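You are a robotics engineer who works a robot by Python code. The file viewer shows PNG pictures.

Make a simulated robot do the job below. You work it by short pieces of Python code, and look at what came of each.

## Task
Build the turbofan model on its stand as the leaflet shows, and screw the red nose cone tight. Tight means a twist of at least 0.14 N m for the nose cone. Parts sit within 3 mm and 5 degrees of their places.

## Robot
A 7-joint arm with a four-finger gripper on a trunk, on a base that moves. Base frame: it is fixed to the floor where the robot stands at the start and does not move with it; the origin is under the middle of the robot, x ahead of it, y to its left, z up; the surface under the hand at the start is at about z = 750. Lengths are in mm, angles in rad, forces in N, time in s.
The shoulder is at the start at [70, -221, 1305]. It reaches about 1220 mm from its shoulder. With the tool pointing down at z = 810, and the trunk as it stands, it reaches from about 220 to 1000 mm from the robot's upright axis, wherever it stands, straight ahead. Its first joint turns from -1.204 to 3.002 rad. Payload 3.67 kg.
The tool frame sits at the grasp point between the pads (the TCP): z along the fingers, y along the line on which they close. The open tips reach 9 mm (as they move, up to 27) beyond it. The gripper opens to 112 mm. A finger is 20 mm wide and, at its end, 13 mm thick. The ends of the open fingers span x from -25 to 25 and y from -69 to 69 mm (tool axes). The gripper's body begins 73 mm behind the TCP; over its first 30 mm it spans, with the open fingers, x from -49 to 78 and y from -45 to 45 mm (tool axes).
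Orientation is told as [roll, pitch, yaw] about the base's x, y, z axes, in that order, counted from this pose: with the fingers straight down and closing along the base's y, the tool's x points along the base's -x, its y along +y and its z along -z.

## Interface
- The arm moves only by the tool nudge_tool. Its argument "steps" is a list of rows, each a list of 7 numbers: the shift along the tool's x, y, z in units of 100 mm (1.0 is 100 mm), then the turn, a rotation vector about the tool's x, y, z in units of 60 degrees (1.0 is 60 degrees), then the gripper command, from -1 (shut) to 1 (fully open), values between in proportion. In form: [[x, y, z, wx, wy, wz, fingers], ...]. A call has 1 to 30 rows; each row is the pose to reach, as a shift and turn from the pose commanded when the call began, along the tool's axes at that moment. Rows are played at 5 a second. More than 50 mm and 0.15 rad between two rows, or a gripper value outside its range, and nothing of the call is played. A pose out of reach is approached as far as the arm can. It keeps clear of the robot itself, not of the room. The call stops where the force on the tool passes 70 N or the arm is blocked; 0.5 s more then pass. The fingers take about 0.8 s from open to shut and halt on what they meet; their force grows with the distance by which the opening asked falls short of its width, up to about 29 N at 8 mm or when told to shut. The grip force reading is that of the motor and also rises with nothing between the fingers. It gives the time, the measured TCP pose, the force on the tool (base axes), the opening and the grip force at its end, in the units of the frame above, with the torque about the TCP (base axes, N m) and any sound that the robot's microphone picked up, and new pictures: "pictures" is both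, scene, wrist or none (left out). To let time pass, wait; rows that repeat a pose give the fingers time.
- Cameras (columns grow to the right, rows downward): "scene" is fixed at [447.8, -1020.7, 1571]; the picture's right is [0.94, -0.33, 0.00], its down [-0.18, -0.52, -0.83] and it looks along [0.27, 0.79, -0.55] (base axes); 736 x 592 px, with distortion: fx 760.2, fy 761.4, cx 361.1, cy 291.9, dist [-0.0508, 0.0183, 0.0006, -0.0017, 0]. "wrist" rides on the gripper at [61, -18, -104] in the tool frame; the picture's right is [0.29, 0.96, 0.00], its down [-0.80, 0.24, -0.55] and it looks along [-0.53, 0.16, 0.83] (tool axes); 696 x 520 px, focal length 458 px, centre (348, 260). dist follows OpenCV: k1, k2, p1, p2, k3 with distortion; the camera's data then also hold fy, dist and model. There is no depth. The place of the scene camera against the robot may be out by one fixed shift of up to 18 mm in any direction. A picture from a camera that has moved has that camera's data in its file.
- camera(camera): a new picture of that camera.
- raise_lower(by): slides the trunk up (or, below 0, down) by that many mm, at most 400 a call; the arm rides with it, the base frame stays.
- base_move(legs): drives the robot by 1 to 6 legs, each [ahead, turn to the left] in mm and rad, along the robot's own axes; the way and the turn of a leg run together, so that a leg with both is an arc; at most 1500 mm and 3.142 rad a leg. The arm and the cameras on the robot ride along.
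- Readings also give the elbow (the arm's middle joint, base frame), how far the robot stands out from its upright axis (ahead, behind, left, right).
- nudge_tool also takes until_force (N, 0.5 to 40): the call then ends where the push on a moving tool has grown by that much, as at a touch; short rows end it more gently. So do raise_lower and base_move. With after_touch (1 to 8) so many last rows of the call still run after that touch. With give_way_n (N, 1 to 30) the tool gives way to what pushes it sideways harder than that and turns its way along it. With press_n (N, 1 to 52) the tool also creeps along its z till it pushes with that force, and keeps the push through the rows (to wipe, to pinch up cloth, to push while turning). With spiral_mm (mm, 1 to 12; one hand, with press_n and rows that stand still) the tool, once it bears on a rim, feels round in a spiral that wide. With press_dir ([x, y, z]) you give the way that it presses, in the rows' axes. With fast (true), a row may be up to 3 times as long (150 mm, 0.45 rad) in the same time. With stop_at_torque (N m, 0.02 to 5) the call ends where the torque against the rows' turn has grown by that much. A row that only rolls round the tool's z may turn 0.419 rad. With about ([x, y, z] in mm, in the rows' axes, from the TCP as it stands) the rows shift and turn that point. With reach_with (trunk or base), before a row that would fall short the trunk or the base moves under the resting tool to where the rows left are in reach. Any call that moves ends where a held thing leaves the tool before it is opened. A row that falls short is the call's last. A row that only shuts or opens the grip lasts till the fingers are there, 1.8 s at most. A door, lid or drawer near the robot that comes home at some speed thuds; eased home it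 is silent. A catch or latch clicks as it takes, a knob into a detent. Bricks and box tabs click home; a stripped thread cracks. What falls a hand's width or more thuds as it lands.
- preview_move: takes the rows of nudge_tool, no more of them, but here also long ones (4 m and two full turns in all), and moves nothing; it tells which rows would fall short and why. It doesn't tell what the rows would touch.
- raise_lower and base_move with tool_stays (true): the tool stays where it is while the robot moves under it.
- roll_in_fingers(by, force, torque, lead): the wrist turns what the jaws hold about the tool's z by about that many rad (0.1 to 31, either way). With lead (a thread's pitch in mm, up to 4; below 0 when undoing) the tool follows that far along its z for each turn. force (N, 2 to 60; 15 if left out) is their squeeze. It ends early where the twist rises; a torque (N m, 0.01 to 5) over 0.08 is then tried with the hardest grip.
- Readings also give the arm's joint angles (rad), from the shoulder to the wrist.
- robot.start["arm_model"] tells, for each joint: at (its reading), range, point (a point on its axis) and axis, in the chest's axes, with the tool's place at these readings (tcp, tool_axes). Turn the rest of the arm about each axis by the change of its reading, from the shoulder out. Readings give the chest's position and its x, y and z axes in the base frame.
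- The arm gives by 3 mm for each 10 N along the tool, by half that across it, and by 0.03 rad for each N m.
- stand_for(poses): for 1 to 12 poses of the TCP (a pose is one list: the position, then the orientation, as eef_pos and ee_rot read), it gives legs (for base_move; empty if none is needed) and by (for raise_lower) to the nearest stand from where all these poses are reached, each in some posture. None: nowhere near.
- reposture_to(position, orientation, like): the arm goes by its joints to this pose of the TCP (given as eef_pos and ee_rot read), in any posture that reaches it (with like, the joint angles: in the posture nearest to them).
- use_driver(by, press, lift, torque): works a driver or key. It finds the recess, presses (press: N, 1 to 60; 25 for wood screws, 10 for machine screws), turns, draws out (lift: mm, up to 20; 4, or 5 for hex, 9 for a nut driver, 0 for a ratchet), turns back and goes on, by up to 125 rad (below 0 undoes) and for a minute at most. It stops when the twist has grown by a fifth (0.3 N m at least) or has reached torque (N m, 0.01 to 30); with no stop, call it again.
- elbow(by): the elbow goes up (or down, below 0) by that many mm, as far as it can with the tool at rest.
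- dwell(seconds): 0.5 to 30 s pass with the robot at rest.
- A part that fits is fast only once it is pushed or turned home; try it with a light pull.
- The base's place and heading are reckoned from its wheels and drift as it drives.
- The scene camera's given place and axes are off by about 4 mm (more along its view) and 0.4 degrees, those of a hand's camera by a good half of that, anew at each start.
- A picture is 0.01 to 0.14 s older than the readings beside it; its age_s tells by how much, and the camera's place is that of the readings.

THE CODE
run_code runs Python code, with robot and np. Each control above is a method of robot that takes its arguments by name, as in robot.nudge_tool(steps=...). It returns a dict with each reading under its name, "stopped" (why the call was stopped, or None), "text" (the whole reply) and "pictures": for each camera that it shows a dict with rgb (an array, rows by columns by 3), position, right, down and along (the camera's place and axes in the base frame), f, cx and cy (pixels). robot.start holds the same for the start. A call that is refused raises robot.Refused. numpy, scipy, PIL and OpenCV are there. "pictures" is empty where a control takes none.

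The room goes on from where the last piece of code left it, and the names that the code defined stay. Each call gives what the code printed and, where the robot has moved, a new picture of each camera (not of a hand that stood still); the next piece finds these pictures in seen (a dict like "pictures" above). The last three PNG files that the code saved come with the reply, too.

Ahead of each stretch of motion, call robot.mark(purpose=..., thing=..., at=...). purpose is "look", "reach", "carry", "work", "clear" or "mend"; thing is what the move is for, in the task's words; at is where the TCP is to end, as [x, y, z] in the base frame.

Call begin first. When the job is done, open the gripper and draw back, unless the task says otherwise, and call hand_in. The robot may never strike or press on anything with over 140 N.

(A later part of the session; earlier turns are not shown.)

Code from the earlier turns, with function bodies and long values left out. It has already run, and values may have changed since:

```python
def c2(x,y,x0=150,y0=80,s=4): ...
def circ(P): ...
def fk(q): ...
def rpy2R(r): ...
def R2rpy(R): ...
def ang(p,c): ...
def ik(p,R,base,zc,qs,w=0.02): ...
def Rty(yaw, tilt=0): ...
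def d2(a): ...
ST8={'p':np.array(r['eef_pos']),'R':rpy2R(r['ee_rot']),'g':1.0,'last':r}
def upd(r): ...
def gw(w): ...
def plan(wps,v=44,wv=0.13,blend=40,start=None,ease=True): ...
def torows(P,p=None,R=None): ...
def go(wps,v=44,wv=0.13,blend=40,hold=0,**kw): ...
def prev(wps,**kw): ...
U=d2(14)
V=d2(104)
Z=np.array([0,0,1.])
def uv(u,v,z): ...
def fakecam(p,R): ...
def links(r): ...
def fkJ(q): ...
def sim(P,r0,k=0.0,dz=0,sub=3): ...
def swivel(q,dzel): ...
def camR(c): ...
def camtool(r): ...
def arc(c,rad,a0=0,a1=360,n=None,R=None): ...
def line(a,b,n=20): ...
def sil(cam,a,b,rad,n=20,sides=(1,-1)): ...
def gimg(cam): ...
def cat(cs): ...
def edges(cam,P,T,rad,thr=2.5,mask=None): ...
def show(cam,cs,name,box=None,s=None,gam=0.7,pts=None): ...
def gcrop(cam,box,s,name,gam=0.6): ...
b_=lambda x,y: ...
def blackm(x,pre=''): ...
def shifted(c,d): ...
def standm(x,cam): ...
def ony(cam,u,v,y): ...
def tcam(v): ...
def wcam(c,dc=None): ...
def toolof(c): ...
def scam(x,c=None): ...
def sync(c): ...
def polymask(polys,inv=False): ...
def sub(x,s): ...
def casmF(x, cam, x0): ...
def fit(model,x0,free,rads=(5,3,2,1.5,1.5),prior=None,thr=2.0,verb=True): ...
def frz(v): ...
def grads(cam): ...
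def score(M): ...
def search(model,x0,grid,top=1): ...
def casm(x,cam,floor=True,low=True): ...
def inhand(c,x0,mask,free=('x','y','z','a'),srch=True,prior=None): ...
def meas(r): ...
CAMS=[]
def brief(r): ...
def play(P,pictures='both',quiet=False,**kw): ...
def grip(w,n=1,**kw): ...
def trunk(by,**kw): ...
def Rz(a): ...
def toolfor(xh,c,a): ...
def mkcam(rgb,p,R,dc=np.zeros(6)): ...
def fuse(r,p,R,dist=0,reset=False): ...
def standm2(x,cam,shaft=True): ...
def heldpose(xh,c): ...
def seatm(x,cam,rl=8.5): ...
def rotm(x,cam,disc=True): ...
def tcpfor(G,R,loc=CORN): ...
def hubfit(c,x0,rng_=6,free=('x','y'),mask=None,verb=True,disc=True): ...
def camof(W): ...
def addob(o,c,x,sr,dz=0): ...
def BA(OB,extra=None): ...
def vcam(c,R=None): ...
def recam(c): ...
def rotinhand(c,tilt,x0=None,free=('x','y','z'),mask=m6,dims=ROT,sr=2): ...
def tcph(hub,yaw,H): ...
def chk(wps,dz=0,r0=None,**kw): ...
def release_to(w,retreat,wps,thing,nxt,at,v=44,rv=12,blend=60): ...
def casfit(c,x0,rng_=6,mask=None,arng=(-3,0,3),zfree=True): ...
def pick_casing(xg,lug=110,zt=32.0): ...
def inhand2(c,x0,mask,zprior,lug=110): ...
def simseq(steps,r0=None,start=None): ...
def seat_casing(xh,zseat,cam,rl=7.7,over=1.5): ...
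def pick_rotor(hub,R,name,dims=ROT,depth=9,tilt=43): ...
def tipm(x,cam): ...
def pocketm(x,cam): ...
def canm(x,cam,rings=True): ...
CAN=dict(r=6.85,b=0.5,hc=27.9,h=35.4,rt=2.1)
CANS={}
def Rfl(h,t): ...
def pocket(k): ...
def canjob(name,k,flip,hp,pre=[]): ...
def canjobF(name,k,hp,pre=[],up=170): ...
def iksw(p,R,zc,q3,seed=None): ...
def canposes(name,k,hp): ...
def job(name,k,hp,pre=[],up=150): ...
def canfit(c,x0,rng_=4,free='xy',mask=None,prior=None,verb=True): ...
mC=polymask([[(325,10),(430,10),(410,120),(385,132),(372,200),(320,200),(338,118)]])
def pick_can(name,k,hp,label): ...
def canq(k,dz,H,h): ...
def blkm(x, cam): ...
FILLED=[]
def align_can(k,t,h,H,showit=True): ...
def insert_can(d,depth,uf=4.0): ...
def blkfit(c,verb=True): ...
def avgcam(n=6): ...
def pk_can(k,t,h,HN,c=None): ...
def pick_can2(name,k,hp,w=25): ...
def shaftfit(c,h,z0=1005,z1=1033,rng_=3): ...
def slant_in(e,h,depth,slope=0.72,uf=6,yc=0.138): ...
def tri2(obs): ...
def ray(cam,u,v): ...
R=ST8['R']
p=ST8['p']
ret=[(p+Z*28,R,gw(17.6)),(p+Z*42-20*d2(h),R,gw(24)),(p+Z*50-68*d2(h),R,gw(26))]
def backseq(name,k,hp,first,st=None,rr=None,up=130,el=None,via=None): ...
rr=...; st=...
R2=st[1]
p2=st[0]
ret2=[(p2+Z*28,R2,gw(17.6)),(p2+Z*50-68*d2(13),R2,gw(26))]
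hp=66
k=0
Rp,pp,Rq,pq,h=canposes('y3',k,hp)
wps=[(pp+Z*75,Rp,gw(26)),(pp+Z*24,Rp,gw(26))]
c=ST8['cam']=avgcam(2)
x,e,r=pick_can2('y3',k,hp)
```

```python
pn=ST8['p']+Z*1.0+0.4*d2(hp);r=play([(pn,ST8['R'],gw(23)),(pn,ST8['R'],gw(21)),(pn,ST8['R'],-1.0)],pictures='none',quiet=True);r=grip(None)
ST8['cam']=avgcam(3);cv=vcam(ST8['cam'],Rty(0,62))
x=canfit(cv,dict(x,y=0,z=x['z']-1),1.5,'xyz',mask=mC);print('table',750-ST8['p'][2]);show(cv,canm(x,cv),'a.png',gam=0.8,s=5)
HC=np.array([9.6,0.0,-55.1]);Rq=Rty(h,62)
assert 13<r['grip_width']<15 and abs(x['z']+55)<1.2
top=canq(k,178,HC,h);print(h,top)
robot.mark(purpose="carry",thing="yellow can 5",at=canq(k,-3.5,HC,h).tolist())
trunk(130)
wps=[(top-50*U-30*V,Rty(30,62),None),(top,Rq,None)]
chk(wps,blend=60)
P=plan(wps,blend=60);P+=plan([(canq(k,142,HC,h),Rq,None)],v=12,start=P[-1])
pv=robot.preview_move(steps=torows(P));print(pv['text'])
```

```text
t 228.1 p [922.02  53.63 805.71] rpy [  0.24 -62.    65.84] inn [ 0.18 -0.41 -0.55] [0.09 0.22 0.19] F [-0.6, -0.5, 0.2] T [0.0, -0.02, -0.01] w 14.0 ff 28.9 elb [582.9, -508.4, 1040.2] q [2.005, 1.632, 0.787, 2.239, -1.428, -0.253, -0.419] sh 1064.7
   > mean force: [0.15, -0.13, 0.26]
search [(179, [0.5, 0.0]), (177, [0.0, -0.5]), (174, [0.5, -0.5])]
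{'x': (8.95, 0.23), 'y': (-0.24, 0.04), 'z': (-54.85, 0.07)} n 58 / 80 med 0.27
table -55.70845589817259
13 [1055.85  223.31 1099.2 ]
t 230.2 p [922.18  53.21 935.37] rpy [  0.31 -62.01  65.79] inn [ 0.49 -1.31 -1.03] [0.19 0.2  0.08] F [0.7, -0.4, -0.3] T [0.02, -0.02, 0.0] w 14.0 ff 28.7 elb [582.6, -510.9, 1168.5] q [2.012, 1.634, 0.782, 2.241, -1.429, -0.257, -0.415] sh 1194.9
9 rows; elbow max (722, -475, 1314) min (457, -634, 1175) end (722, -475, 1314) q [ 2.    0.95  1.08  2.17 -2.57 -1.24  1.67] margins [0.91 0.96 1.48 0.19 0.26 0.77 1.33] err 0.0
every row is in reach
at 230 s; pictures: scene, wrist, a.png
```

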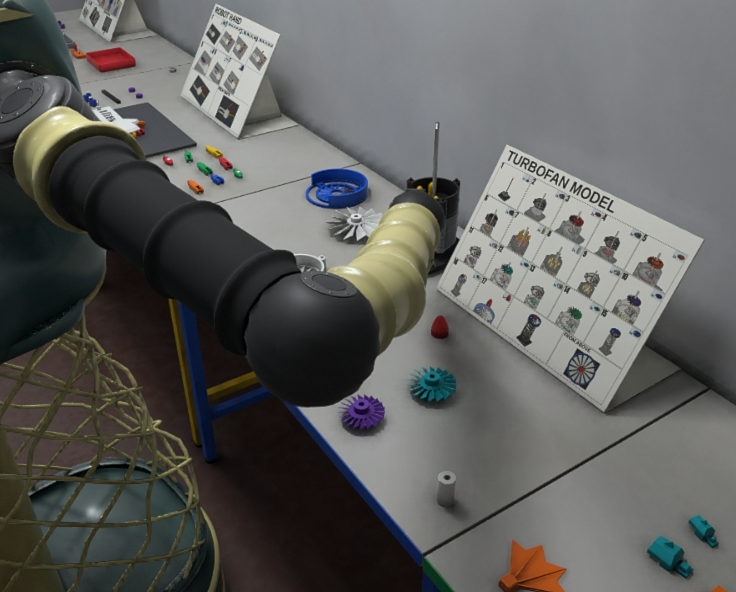

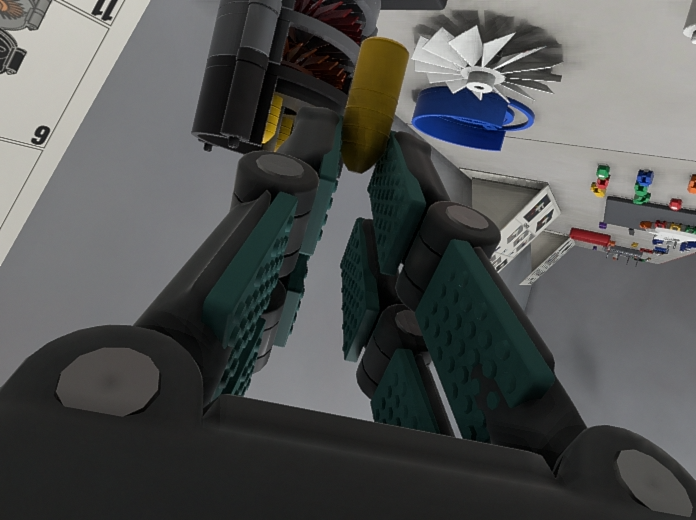

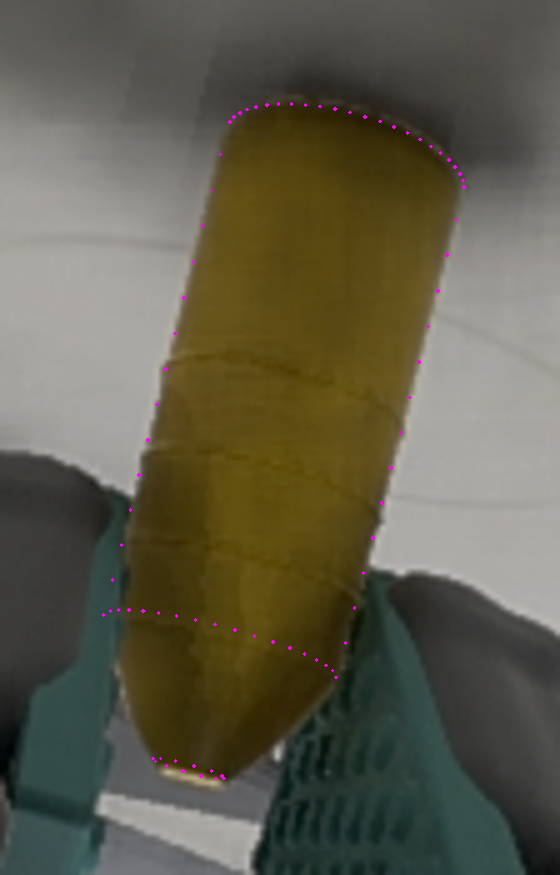

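```python
r=play(P)
c=ST8['cam']=avgcam(3)
x,mod,e=shaftfit(c,h,1010,1033)
cv=vcam(c,Rty(0,62));mC2=mC.copy()
y=canfit(cv,dict(CAN,x=8.0,y=-0.2,z=-54.6,r=6.7),0,['x','y','z'],mask=mC)
show(c,mod(x)[0][1],'a.png',box=(280,0,480,200),s=5,gam=0.8)
```

```text
t 233.6 p [1055.69  222.82 1063.31] rpy [ -0.03 -62.    13.04] inn [-0.36 -1.1   0.25] [-0.11 -0.01  0.11] F [0.2, 0.0, 0.6] T [0.01, 0.01, 0.02] w 14.0 ff 28.8 elb [821.5, -285.7, 1288.6] q [1.915, 0.958, 1.1, 2.166, -2.646, -1.239, 1.695] sh 1195.4
search [(100, [0.3]), (82, [-0.0]), (74, [0.6])]
{'s': (0.29, 0.03), 'r': (3.91, 0.03)} n 28 / 32 med 0.26
shaft in hand axes [-21.13   0.74]
{'x': (7.23, 0.22), 'y': (-0.47, 0.04), 'z': (-54.36, 0.06)} n 57 / 80 med 0.22
at 234 s; pictures: scene, wrist, a.png
```

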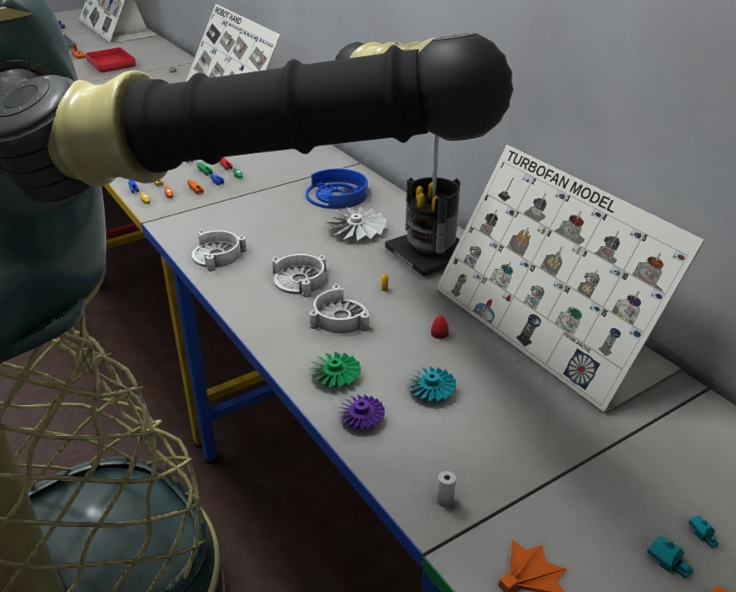

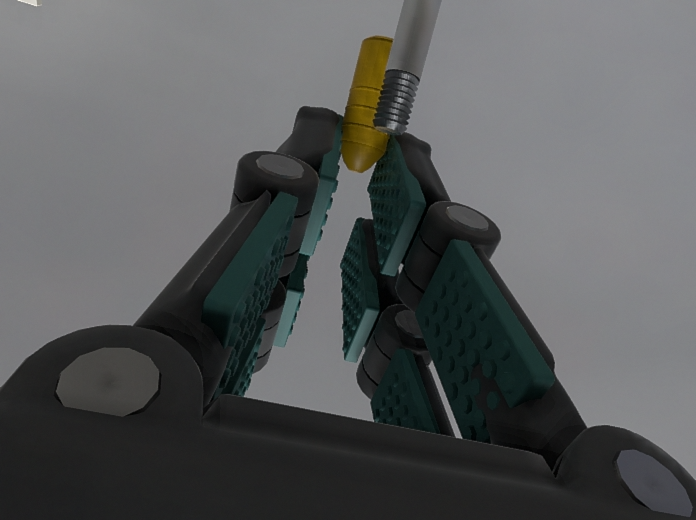

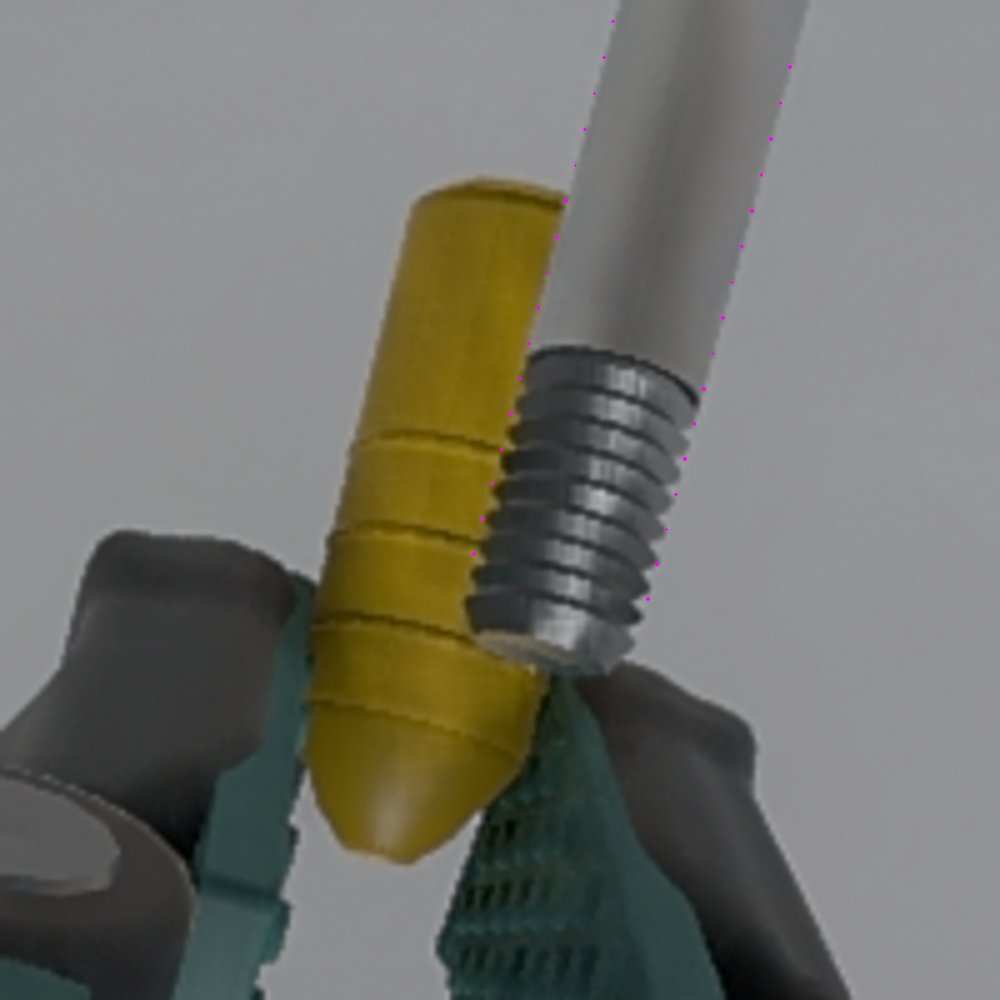

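```python
HN=np.array([9.45,-0.15,-54.75])
r=trunk(-131.5)
c=ST8['cam']=avgcam(3)
e,pk,cb=pk_can(k,62,h,HN)
x,mq=blkfit(c,False);show(c,mq(x)[0][1]+[arc(cb,7.0,n=30)],'a.png',box=(60,0,696,260),s=2.2,gam=0.5)
xs,mod,es=shaftfit(c,h,880,950);print('black centre in hand',Rz(-h)@(np.array([x['x'],x['y'],0])-c['p']))
```

```text
t 235.8 p [1055.81  223.1   932.09] rpy [ -0.06 -61.99  13.08] inn [0.32 0.72 0.71] [-0.1   0.    0.13] F [-0.1, 0.0, 0.2] T [0.0, -0.01, 0.02] w 14.0 ff 29.1 elb [819.0, -284.6, 1155.3] q [1.906, 0.962, 1.114, 2.166, -2.644, -1.241, 1.686] sh 1064.5
search [(384, [1.5, 2.0, 1.0]), (374, [2.0, 2.0, 1.0]), (362, [1.0, 2.0, 1.0])]
{'x': (1036.5, 0.07), 'y': (220.5, 0.03), 'z': (854.13, 0.02), 'a': (13.35, 0.13)} n 110 / 305 med 0.25
pocket-can (hand) [  2.18   2.24 -10.2 ]
search [(384, [1.5, 2.0, 1.0]), (374, [2.0, 2.0, 1.0]), (362, [1.0, 2.0, 1.0])]
search [(107, [-0.0]), (102, [0.3]), (75, [-0.3])]
{'s': (0.19, 0.02), 'r': (3.94, 0.02)} n 32 / 32 med 0.23
shaft in hand axes [-21.31   0.4 ]
black centre in hand [ -19.4     1.81 -932.09]
at 236 s; pictures: scene, wrist, a.png
```

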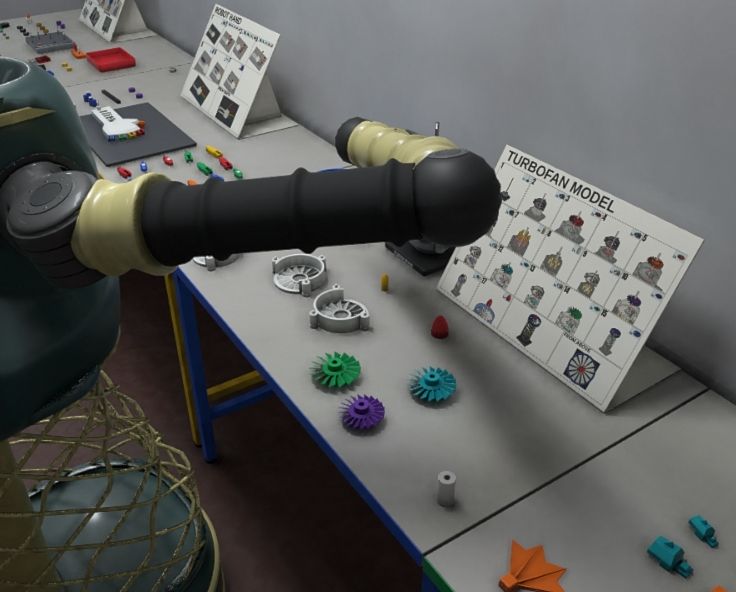

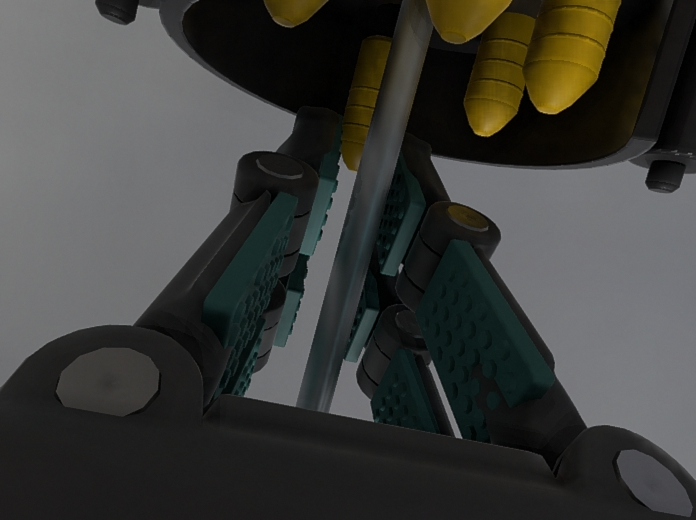

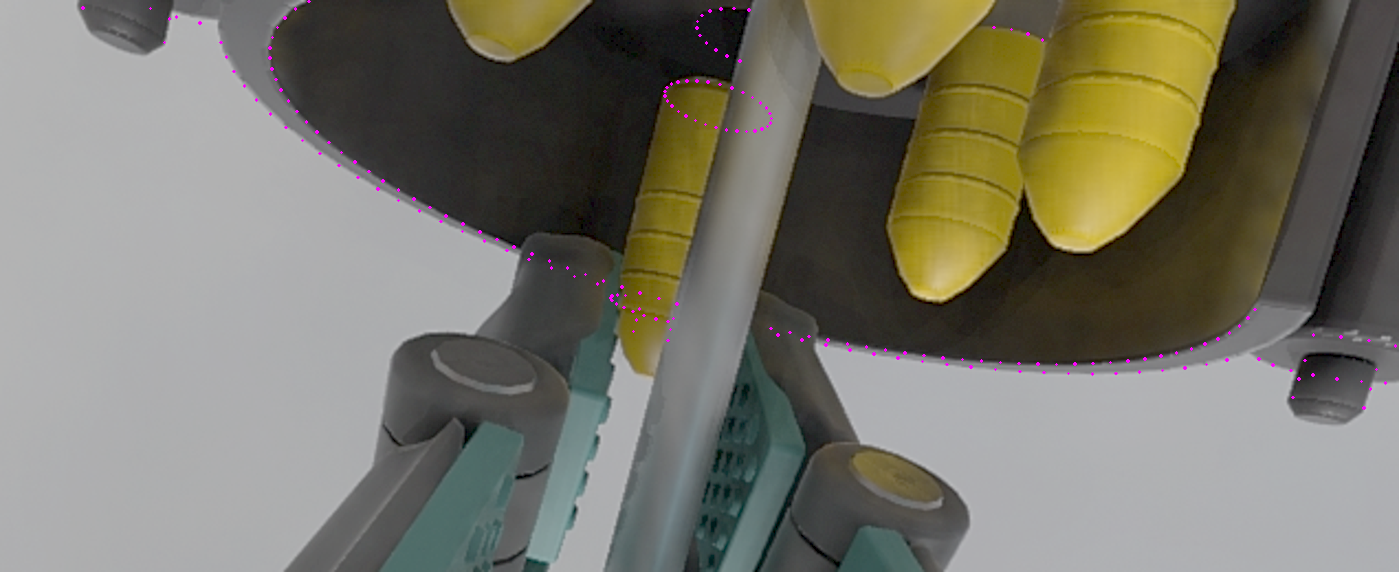

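```python
def both(c_,h_,z0,z1):
    x_,mq_=blkfit(c_);lat=d2(h_+90);C=np.array([x_['x'],x_['y'],0])
    mod=lambda s:[(c_,sil(c_,C+lat*s['s']+Z*z0,C+lat*s['s']+Z*z1,s['r'],16))]
    s=search(mod,dict(s=0,r=3.9),{'s':np.arange(-3,3.1,.3)});s=fit(mod,s,['s','r'],rads=(2,1.5,1.2),thr=1);print('h',h_,'shaft - black lateral',s['s'])
for i in range(len(CAMS)-40,len(CAMS)):
    c_=CAMS[i];print(i,c_['p'],np.degrees(R2rpy(c_['R'])).round())
```

```text
28 [790.19 421.11 781.9 ] [ -0.  -0. 127.]
29 [789.96 421.17 781.91] [  0.  -0. 128.]
30 [789.85 421.35 921.65] [  0.   0. 128.]
31 [ 994.27  280.71 1082.14] [  0.   0. -56.]
32 [994.18 281.75 909.29] [  0.   0. -56.]
33 [993.42 281.67 885.78] [  0.  -0. -56.]
34 [981.24 299.38 897.29] [  0.  -0. -56.]
35 [744.   365.15 828.05] [  0. -25. -10.]
36 [746.38 363.47 803.94] [  0. -25. -10.]
37 [744.92 363.38 803.64] [  0. -25. -10.]
38 [1015.06  213.56  926.98] [ -0. -25.  13.]
39 [1015.19  214.49  920.9 ] [ -0. -25.  13.]
40 [1015.76  215.25  914.31] [ -0. -25.  13.]
41 [859.37 -92.79 830.72] [ -0. -25.  45.]
42 [858.55 -90.79 803.88] [ -0. -25.  45.]
43 [858.25 -92.46 804.45] [  0. -25.  45.]
44 [999.71 257.04 968.82] [  0. -25. -47.]
45 [1022.26  233.18  925.46] [  0. -25. -47.]
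46 [1022.94  233.24  922.11] [  0. -25. -47.]
47 [1022.27  233.33  917.13] [  0. -25. -47.]
48 [ 748.35 -270.81  832.39] [ -0. -25.  70.]
49 [ 748.77 -271.29  803.33] [ -0. -25.  70.]
50 [ 748.79 -271.36  803.34] [ -0. -25.  70.]
51 [1020.54  168.83  967.62] [ -0. -25.  73.]
52 [1029.22  200.07  924.95] [ -0. -25.  73.]
53 [1028.99  200.92  915.66] [ -0. -25.  73.]
54 [905.39 -12.82 831.35] [  1. -62.  84.]
55 [905.46 -11.48 805.54] [  0. -62.  85.]
56 [905.25 -12.28 805.69] [  0. -62.  85.]
57 [905.31 -12.81 955.35] [  0. -62.  85.]
58 [1041.21  239.1  1100.07] [ -0. -62.  73.]
59 [1041.61  239.48 1061.39] [ -0. -62.  73.]
60 [1041.59  239.71  932.74] [ -0. -62.  73.]
61 [1040.92  239.74  918.65] [ -0. -62.  73.]
62 [921.57  53.34 829.38] [  1. -62.  66.]
63 [921.65  53.35 804.95] [  1. -62.  66.]
64 [922.02  53.63 805.71] [  1. -62.  66.]
65 [922.18  53.21 935.37] [  1. -62.  65.]
66 [1055.69  222.82 1063.31] [ -0. -62.  13.]
67 [1055.81  223.1   932.09] [ -0. -62.  13.]
at 236 s; pictures: none, as the robot has not moved
```

```python
FS=list(FILLED)
for i,hh,fl,z0,z1 in [(39,13,[],925,955),(46,-47,[180],925,955),(52,73,[180,120],925,955),(60,73,[180,120,-120],880,950),(67,13,FS,880,950)]:
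    FILLED[:]=fl;print('--',i);both(CAMS[i],hh,z0,z1)
FILLED[:]=FS
# seated can at +60 in the present picture, and the pocket itself
c=ST8['cam'];x,mq=blkfit(c,False)
for kk in (60,120):
    pk_=np.array([x['x'],x['y'],x['z']+6])+31*d2(x['a']+kk)
    def cm(y,c=c):
        C=np.array([y['x'],y['y'],y['z']]);w=c['position']-C;aw=np.degrees(np.arctan2(w[1],w[0]))
        return [(c,sil(c,C+Z*9,C+Z*27,y['r'],12)+[arc(C+Z*34.9,2.0,n=10)])]
    y=fit(cm,dict(x=pk_[0],y=pk_[1],z=pk_[2],r=6.9),['x','y','z'],rads=(3,2,1.5),thr=1,prior={'x':(pk_[0],0.1)})
    print(kk,Rz(-13)@(np.array([y['x'],y['y'],y['z']])-pk_))
gcrop(avgcam(8),(340,0,440,70),12,'b.png',0.35)
```

```text
-- 39
search [(486, [0.5, 1.0, 0.0]), (483, [0.0, 1.0, 0.5]), (483, [0.0, 0.5, 1.0])]
{'x': (1034.86, 0.05), 'y': (219.28, 0.03), 'z': (854.02, 0.07), 'a': (12.87, 0.07)} n 171 / 403 med 0.34
search [(107, [-0.6]), (102, [-0.3]), (97, [-0.9])]
{'s': (-0.48, 0.03), 'r': (3.95, 0.03)} n 32 / 32 med 0.16
h 13 shaft - black lateral -0.4769364647353609
-- 46
search [(439, [1.5, 0.0, 1.5]), (431, [2.0, -0.5, 0.5]), (420, [1.5, 0.0, 1.0])]
{'x': (1036.69, 0.04), 'y': (218.13, 0.05), 'z': (853.77, 0.1), 'a': (12.7, 0.05)} n 142 / 369 med 0.25
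search [(107, [-0.9]), (104, [-0.6]), (102, [-1.2])]
{'s': (-0.94, 0.03), 'r': (3.94, 0.03)} n 32 / 32 med 0.1
h -47 shaft - black lateral -0.9396592239368854
-- 52
search [(409, [0.0, 2.0, 1.5]), (408, [0.0, 2.0, 1.0]), (401, [-0.5, 1.5, 1.5])]
{'x': (1035.24, 0.03), 'y': (221.31, 0.06), 'z': (853.5, 0.07), 'a': (13.18, 0.04)} n 144 / 345 med 0.29
search [(110, [-0.0]), (109, [0.3]), (108, [-0.3])]
{'s': (0.06, 0.02), 'r': (3.97, 0.02)} n 32 / 32 med 0.12
h 73 shaft - black lateral 0.06087962712747978
-- 60
search [(311, [0.0, 0.5, 1.0]), (309, [0.5, 1.0, 0.5]), (309, [0.0, 0.0, 1.0])]
{'x': (1035.08, 0.07), 'y': (219.07, 0.1), 'z': (853.95, 0.04), 'a': (13.18, 0.08)} n 97 / 275 med 0.26
search [(97, [0.6]), (97, [0.3]), (69, [0.9])]
{'s': (0.52, 0.03), 'r': (4.01, 0.03)} n 31 / 32 med 0.23
h 73 shaft - black lateral 0.5184950953451405
-- 67
search [(384, [1.5, 2.0, 1.0]), (373, [2.0, 2.0, 1.0]), (363, [1.0, 2.0, 1.0])]
{'x': (1036.52, 0.07), 'y': (220.49, 0.03), 'z': (854.13, 0.02), 'a': (13.39, 0.14)} n 109 / 305 med 0.26
search [(106, [-1.2]), (99, [-0.9]), (85, [-1.5])]
{'s': (-1.08, 0.03), 'r': (4.01, 0.02)} n 32 / 32 med 0.19
h 13 shaft - black lateral -1.0777407554538365
search [(384, [1.5, 2.0, 1.0]), (374, [2.0, 2.0, 1.0]), (362, [1.0, 2.0, 1.0])]
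{'x': (1045.34, 0.13), 'y': (249.7, 0.1), 'z': (860.58, 0.07)} n 32 / 34 med 0.29
60 [-0.16 -0.48  0.45]
{'x': (1015.2, 0.1), 'y': (242.7, 0.11), 'z': (860.14, 0.07)} n 28 / 34 med 0.3
120 [-0.09 -0.32  0.01]
at 236 s; pictures: b.png
```

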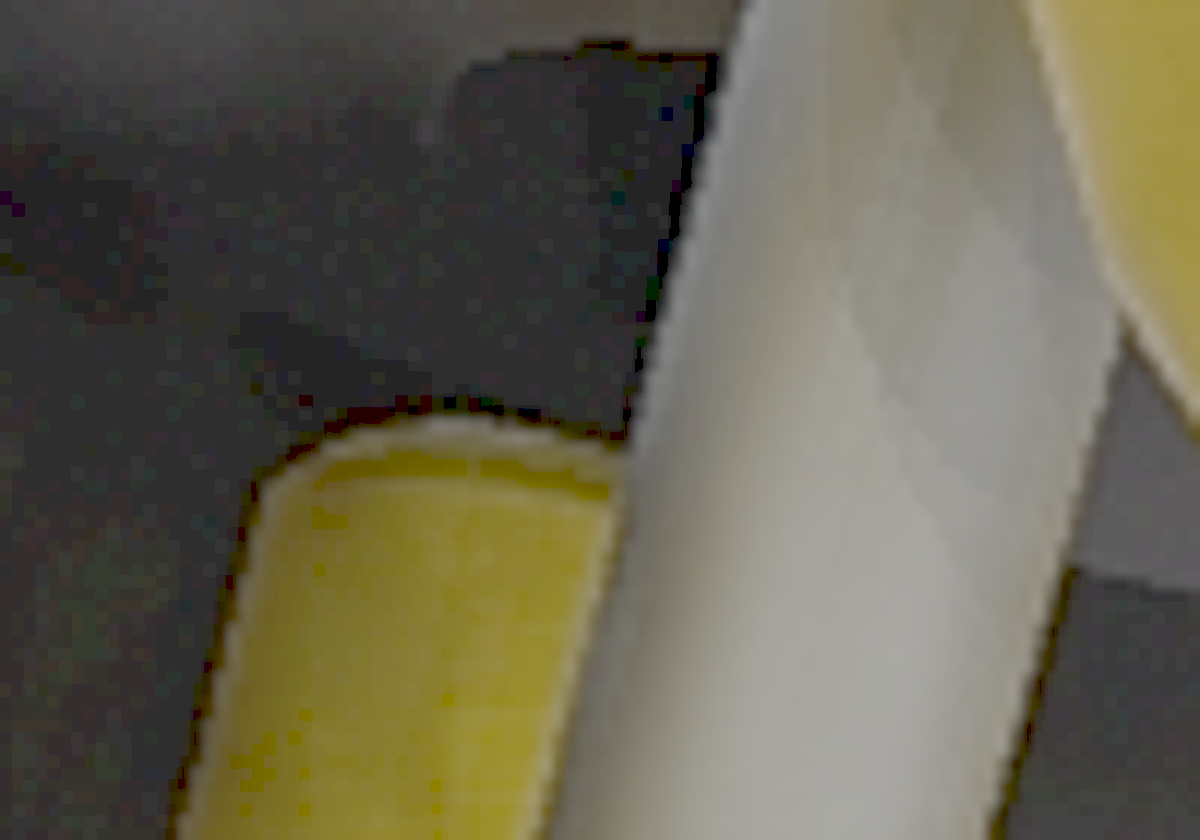

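```python
r=slant_in([2.1,2.15,-10.2],h,3.4,slope=1.1,uf=5)
```

```text
t 238.3 p [1057.47  225.7   918.9 ] rpy [ -0.1  -61.99  13.11] inn [0.3  0.12 1.27] [-0.15  0.02 -0.02] F [-1.7, -0.7, -0.1] T [-0.01, 0.06, 0.04] w 14.0 ff 28.9 elb [822.2, -279.5, 1148.0] q [1.888, 0.953, 1.105, 2.157, -2.667, -1.237, 1.703] sh 1064.4
depth 2.9959401872109765
at 238 s; pictures: scene, wrist, b.png
```

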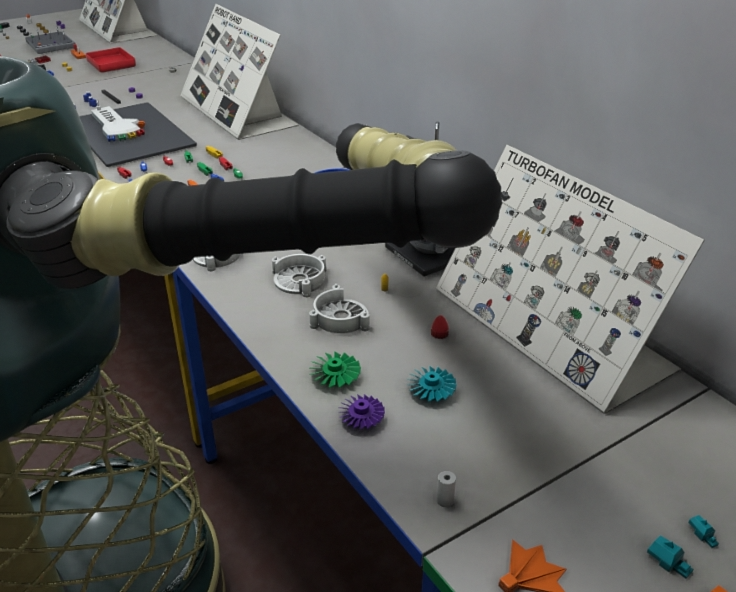

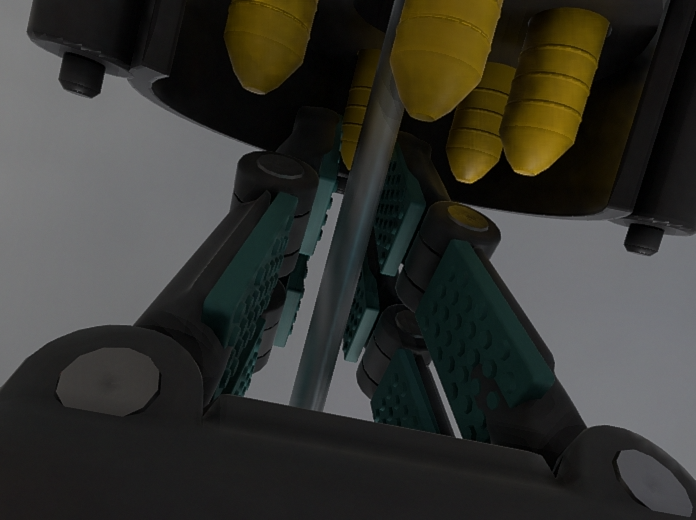

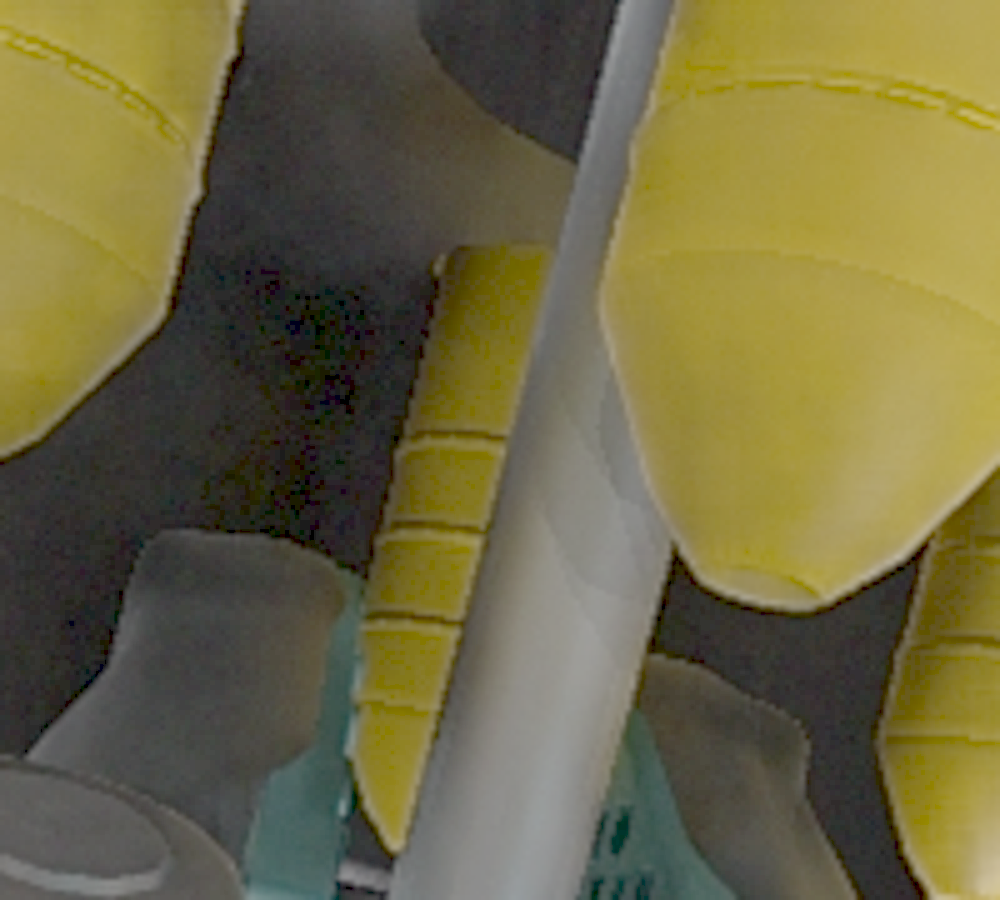

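```python
FILLED.append(0)
R=ST8['R'];p=ST8['p']
ret=[(p+Z*28,R,gw(17.6)),(p+Z*42-20*d2(h),R,gw(24)),(p+Z*50-68*d2(h),R,gw(26))]
for hp_,up_,el_ in [(70,130,None),(70,130,100),(70,60,100),(70,60,160),(64,90,130)]:
    print('y2',hp_,up_,el_);rr2,st2=backseq('y2',-60,hp_,ret+[(np.array([940,140,920.]),Rty(50,62),None)],up=up_,el=el_,via=lambda top,Rp,Rq:[(top-20*U-10*V,Rty(20,62),None)])
```

```text
y2 70 130 None
13 rows; elbow max (717, -483, 1168) min (483, -627, 1059) end (488, -626, 1060) q [ 2.01  1.54  0.8   2.31 -1.71 -0.24 -0.08] margins [0.89 1.01 1.44 0.12 0.21 0.67 1.32] err 0.0
1 rows; elbow max (498, -623, 1062) min (498, -623, 1062) end (498, -623, 1062) q [ 1.98  1.51  0.77  2.3  -1.79 -0.18 -0.04] margins [0.99 1.05 1.79 0.22 1.07 1.82 2.97] err 0.0
trunk 130 elbow z 1192.0
18 rows; elbow max (823, -316, 1321) min (506, -621, 1194) end (823, -316, 1321) q [ 1.9   0.6   1.09  1.85 -2.13 -2.01  2.33] margins [1.03 1.   1.3  0.17 0.19 0.   0.67] err 17.8
trunk -129 elbow z 1192.0
1 rows; elbow max (826, -312, 1189) min (826, -312, 1189) end (826, -312, 1189) q [ 1.89  0.59  1.07  1.85 -2.13 -2.01  2.35] margins [1.08 0.99 1.49 0.66 0.73 0.   0.65] err 1.2
y2 70 130 100
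13 rows; elbow max (717, -483, 1168) min (483, -627, 1059) end (488, -626, 1060) q [ 2.01  1.54  0.8   2.31 -1.71 -0.24 -0.08] margins [0.89 1.01 1.44 0.12 0.21 0.67 1.32] err 0.0
1 rows; elbow max (498, -623, 1062) min (498, -623, 1062) end (498, -623, 1062) q [ 1.98  1.51  0.77  2.3  -1.79 -0.18 -0.04] margins [0.99 1.05 1.79 0.22 1.07 1.82 2.97] err 0.0
trunk 130 elbow z 1192.0
elbow 100 [ 2.53  1.34  0.12  2.3  -3.5  -0.04  1.75] 1273.0
18 rows; elbow max (768, -355, 1413) min (544, -603, 1263) end (814, -284, 1384) q [ 2.04  0.52  0.9   1.85 -1.99 -1.89  2.41] margins [0.47 0.92 1.65 0.17 0.   0.11 0.59] err 1.8
trunk -129 elbow z 1255.0
1 rows; elbow max (818, -281, 1248) min (818, -281, 1248) end (818, -281, 1248) q [ 2.02  0.51  0.89  1.85 -2.   -1.88  2.43] margins [0.94 0.91 1.68 0.66 0.86 0.13 0.57] err 0.0
y2 70 60 100
13 rows; elbow max (717, -483, 1168) min (483, -627, 1059) end (488, -626, 1060) q [ 2.01  1.54  0.8   2.31 -1.71 -0.24 -0.08] margins [0.89 1.01 1.44 0.12 0.21 0.67 1.32] err 0.0
1 rows; elbow max (498, -623, 1062) min (498, -623, 1062) end (498, -623, 1062) q [ 1.98  1.51  0.77  2.3  -1.79 -0.18 -0.04] margins [0.99 1.05 1.79 0.22 1.07 1.82 2.97] err 0.0
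trunk 60 elbow z 1122.0
elbow 100 [ 2.53  1.34  0.12  2.3  -3.5  -0.04  1.75] 1203.0
18 rows; elbow max (741, -312, 1421) min (533, -606, 1201) end (778, -259, 1398) q [ 2.23  0.45  0.77  1.85 -1.85 -1.79  2.38] margins [0.44 0.85 1.78 0.16 0.   0.2  0.63] err 1.7
trunk -129 elbow z 1269.0
1 rows; elbow max (783, -257, 1262) min (783, -257, 1262) end (783, -257, 1262) q [ 2.21  0.44  0.76  1.85 -1.85 -1.79  2.4 ] margins [0.75 0.84 1.8  0.66 1.01 0.22 0.61] err 0.0
y2 70 60 160
13 rows; elbow max (717, -483, 1168) min (483, -627, 1059) end (488, -626, 1060) q [ 2.01  1.54  0.8   2.31 -1.71 -0.24 -0.08] margins [0.89 1.01 1.44 0.12 0.21 0.67 1.32] err 0.0
1 rows; elbow max (498, -623, 1062) min (498, -623, 1062) end (498, -623, 1062) q [ 1.98  1.51  0.77  2.3  -1.79 -0.18 -0.04] margins [0.99 1.05 1.79 0.22 1.07 1.82 2.97] err 0.0
trunk 60 elbow z 1122.0
elbow 160 [ 2.53  1.34  0.12  2.3  -3.5  -0.04  1.75] 1203.0
18 rows; elbow max (741, -312, 1421) min (533, -606, 1201) end (778, -259, 1398) q [ 2.23  0.45  0.77  1.85 -1.85 -1.79  2.38] margins [0.44 0.85 1.78 0.16 0.   0.2  0.63] err 1.7
trunk -129 elbow z 1269.0
1 rows; elbow max (783, -257, 1262) min (783, -257, 1262) end (783, -257, 1262) q [ 2.21  0.44  0.76  1.85 -1.85 -1.79  2.4 ] margins [0.75 0.84 1.8  0.66 1.01 0.22 0.61] err 0.0
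y2 64 90 130
12 rows; elbow max (717, -483, 1168) min (482, -627, 1058) end (487, -626, 1059) q [ 1.98  1.54  0.83  2.36 -2.24 -0.27  0.48] margins [0.92 1.01 1.44 0.12 0.21 0.68 1.32] err 0.0
1 rows; elbow max (497, -623, 1059) min (497, -623, 1059) end (497, -623, 1059) q [ 1.92  1.52  0.82  2.34 -2.42 -0.23  0.63] margins [1.05 1.05 1.74 0.17 0.44 1.78 2.37] err 0.0
trunk 90 elbow z 1149.0
elbow 130 [ 2.56  1.23  0.03  2.34 -3.84 -0.23  2.19] 1280.0
18 rows; elbow max (750, -342, 1415) min (531, -608, 1220) end (796, -272, 1391) q [ 2.15  0.48  0.83  1.85 -1.91 -1.84  2.39] margins [0.49 0.88 1.72 0.14 0.   0.16 0.61] err 9.3
trunk -129 elbow z 1262.0
1 rows; elbow max (800, -270, 1255) min (800, -270, 1255) end (800, -270, 1255) q [ 2.13  0.48  0.82  1.85 -1.92 -1.83  2.41] margins [0.84 0.88 1.74 0.66 0.94 0.17 0.59] err 0.0
at 238 s; pictures: none, as the robot has not moved
```

```python
hp=70;k=-60;Rp,pp,Rq,pq,h=canposes('y2',k,hp)
wps=[(np.array([945,150,935.]),Rty(48,62),gw(26)),(pp+Z*70,Rp,gw(26)),(pp+Z*24,Rp,gw(26))]
chk(ret+wps,blend=50)
r=release_to(17.6,ret,wps,"yellow can 5","yellow can 6",pp,rv=11,blend=50)
c=ST8['cam']=avgcam(2);x=canfit(c,dict(CAN,x=CANS['y2'][0],y=CANS['y2'][1],z=750,r=6.8),3,'xy');show(c,canm(x,c),'a.png',gam=0.9,s=5)
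print('rel',Rz(-hp)@(np.array([x['x'],x['y'],750])-CANS['y2']))
gcrop(dict(rgb=robot.camera(camera='scene')['pictures']['scene']['rgb']),(390,160,480,250),9,'b.png',0.7)
```

```text
13 rows; elbow max (717, -483, 1168) min (484, -627, 1059) end (489, -626, 1060) q [ 2.01  1.53  0.8   2.31 -1.71 -0.24 -0.08] margins [0.89 1.01 1.44 0.12 0.23 0.67 1.32] err 0.0
t 238.8 p [1057.46  225.94  918.98] rpy [ -0.1  -61.98  13.13] inn [-0.07  1.4   0.5 ] [-0.06  0.1   0.11] F [-2.2, 0.2, 0.3] T [-0.01, -0.03, 0.0] w 17.7 ff 0.0 elb [822.2, -279.5, 1148.0] q [1.888, 0.953, 1.103, 2.157, -2.665, -1.237, 1.703] sh 1064.4
   > mean force: [-0.91, -0.42, 0.41]
t 243.4 p [892.48 113.78 828.6 ] rpy [  0.02 -62.01  69.94] inn [-1.01 -0.24 -1.05] [ 0.09  0.05 -0.34] F [-0.1, 0.3, 0.8] T [-0.01, 0.0, -0.01] w 25.5 ff 0.0 elb [624.1, -488.4, 1063.3] q [2.049, 1.532, 0.759, 2.314, -1.744, -0.23, -0.049] sh 1064.9
search [(107, [np.float64(0.5), np.float64(3.0)]), (105, [np.float64(0.0), np.float64(3.0)]), (102, [np.float64(1.0), np.float64(3.0)])]
{'x': (896.77, 0.05), 'y': (126.89, 0.11)} n 32 / 80 med 0.18
rel [3.47 0.82 0.  ]
at 243 s; pictures: scene, wrist, a.png, b.png
```

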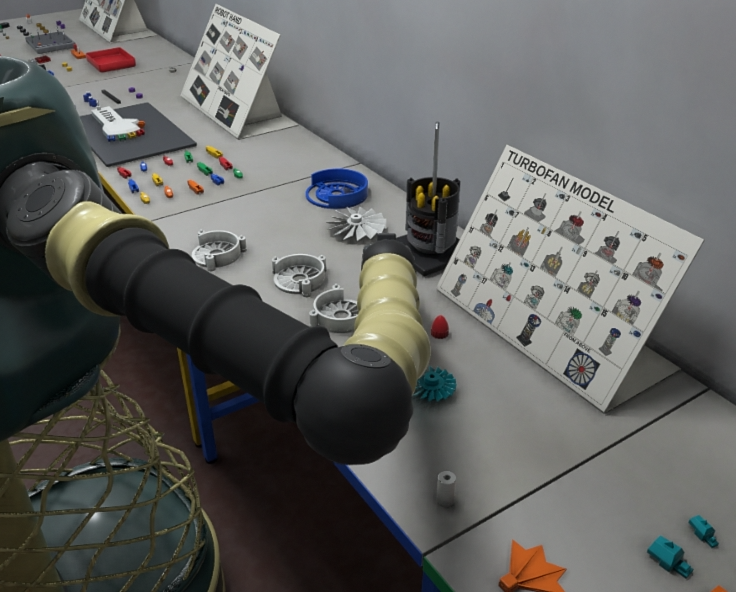

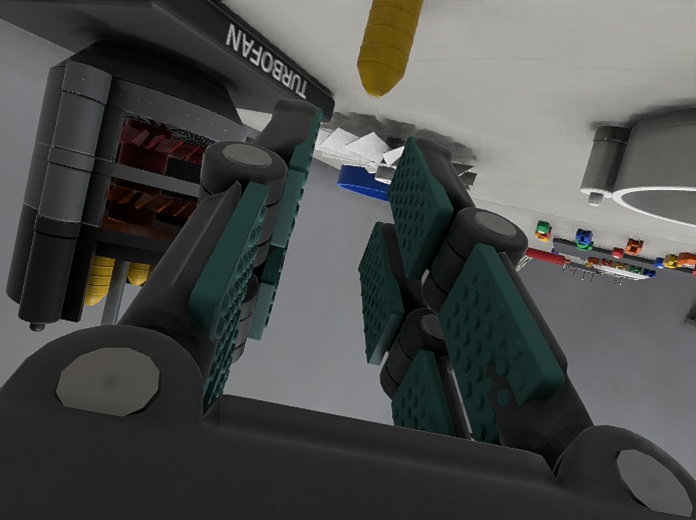

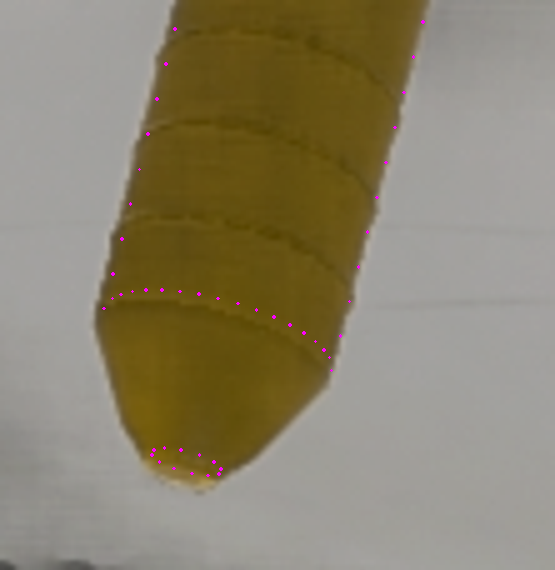

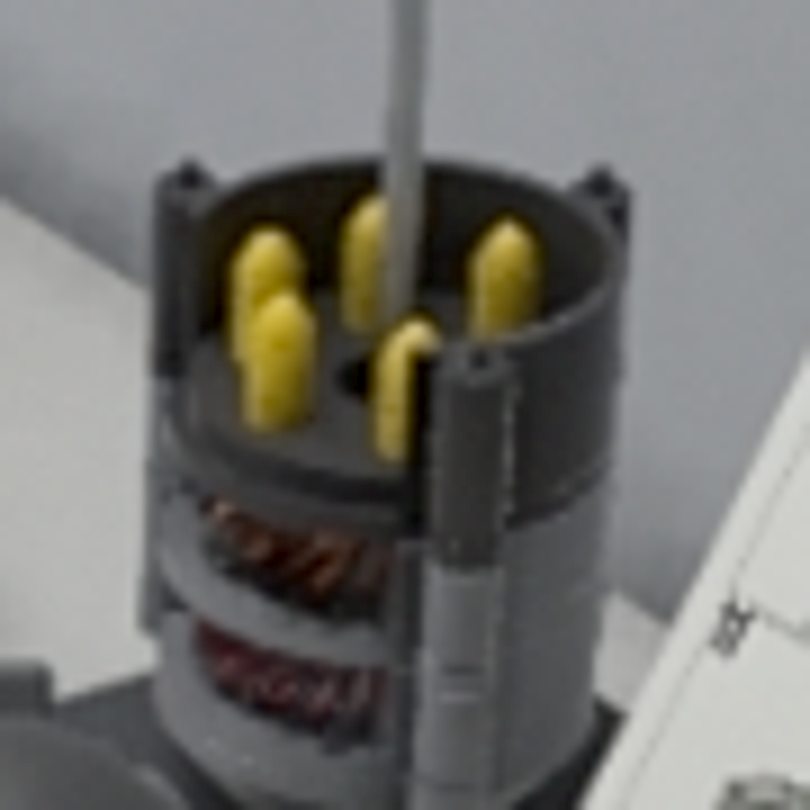

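```python
CANS['y2']=CANS['y2']+0.3*d2(hp+90)+Z*1.2
x,e,r=pick_can2('y2',k,hp)
if not r['stopped'] and abs(e[0])<2 and abs(e[1])<1.2 and abs(e[2])<0.8:
    r=grip(None)
    ST8['cam']=avgcam(3);cv=vcam(ST8['cam'],Rty(0,62))
    x=canfit(cv,dict(x,y=0),1.5,'xyz',mask=mC);show(cv,canm(x,cv),'a.png',gam=0.8,s=5)
```

```text
t 245.0 p [892.63 114.45 805.93] rpy [  0.02 -62.01  69.94] inn [ 0.04  1.42 -0.95] [ 0.07  0.04 -0.36] F [0.5, -1.0, -0.6] T [-0.01, 0.02, 0.0] w 25.5 ff 0.0 elb [634.2, -482.2, 1061.8] q [2.014, 1.508, 0.738, 2.299, -1.836, -0.18, 0.021] sh 1064.9
search [(202, [np.float64(-2.5), np.float64(-0.5)]), (197, [np.float64(-2.5), np.float64(0.0)]), (183, [np.float64(-2.0), np.float64(-0.5)])]
{'x': (7.36, 0.24), 'y': (-0.38, 0.04), 'z': (-55.16, 0.06)} n 66 / 80 med 0.24
can error [-2.72 -0.38 -0.12] want [ 10.08   0.   -55.05] table at -55.93021255833253
at 245 s; pictures: scene, wrist, a.png
```

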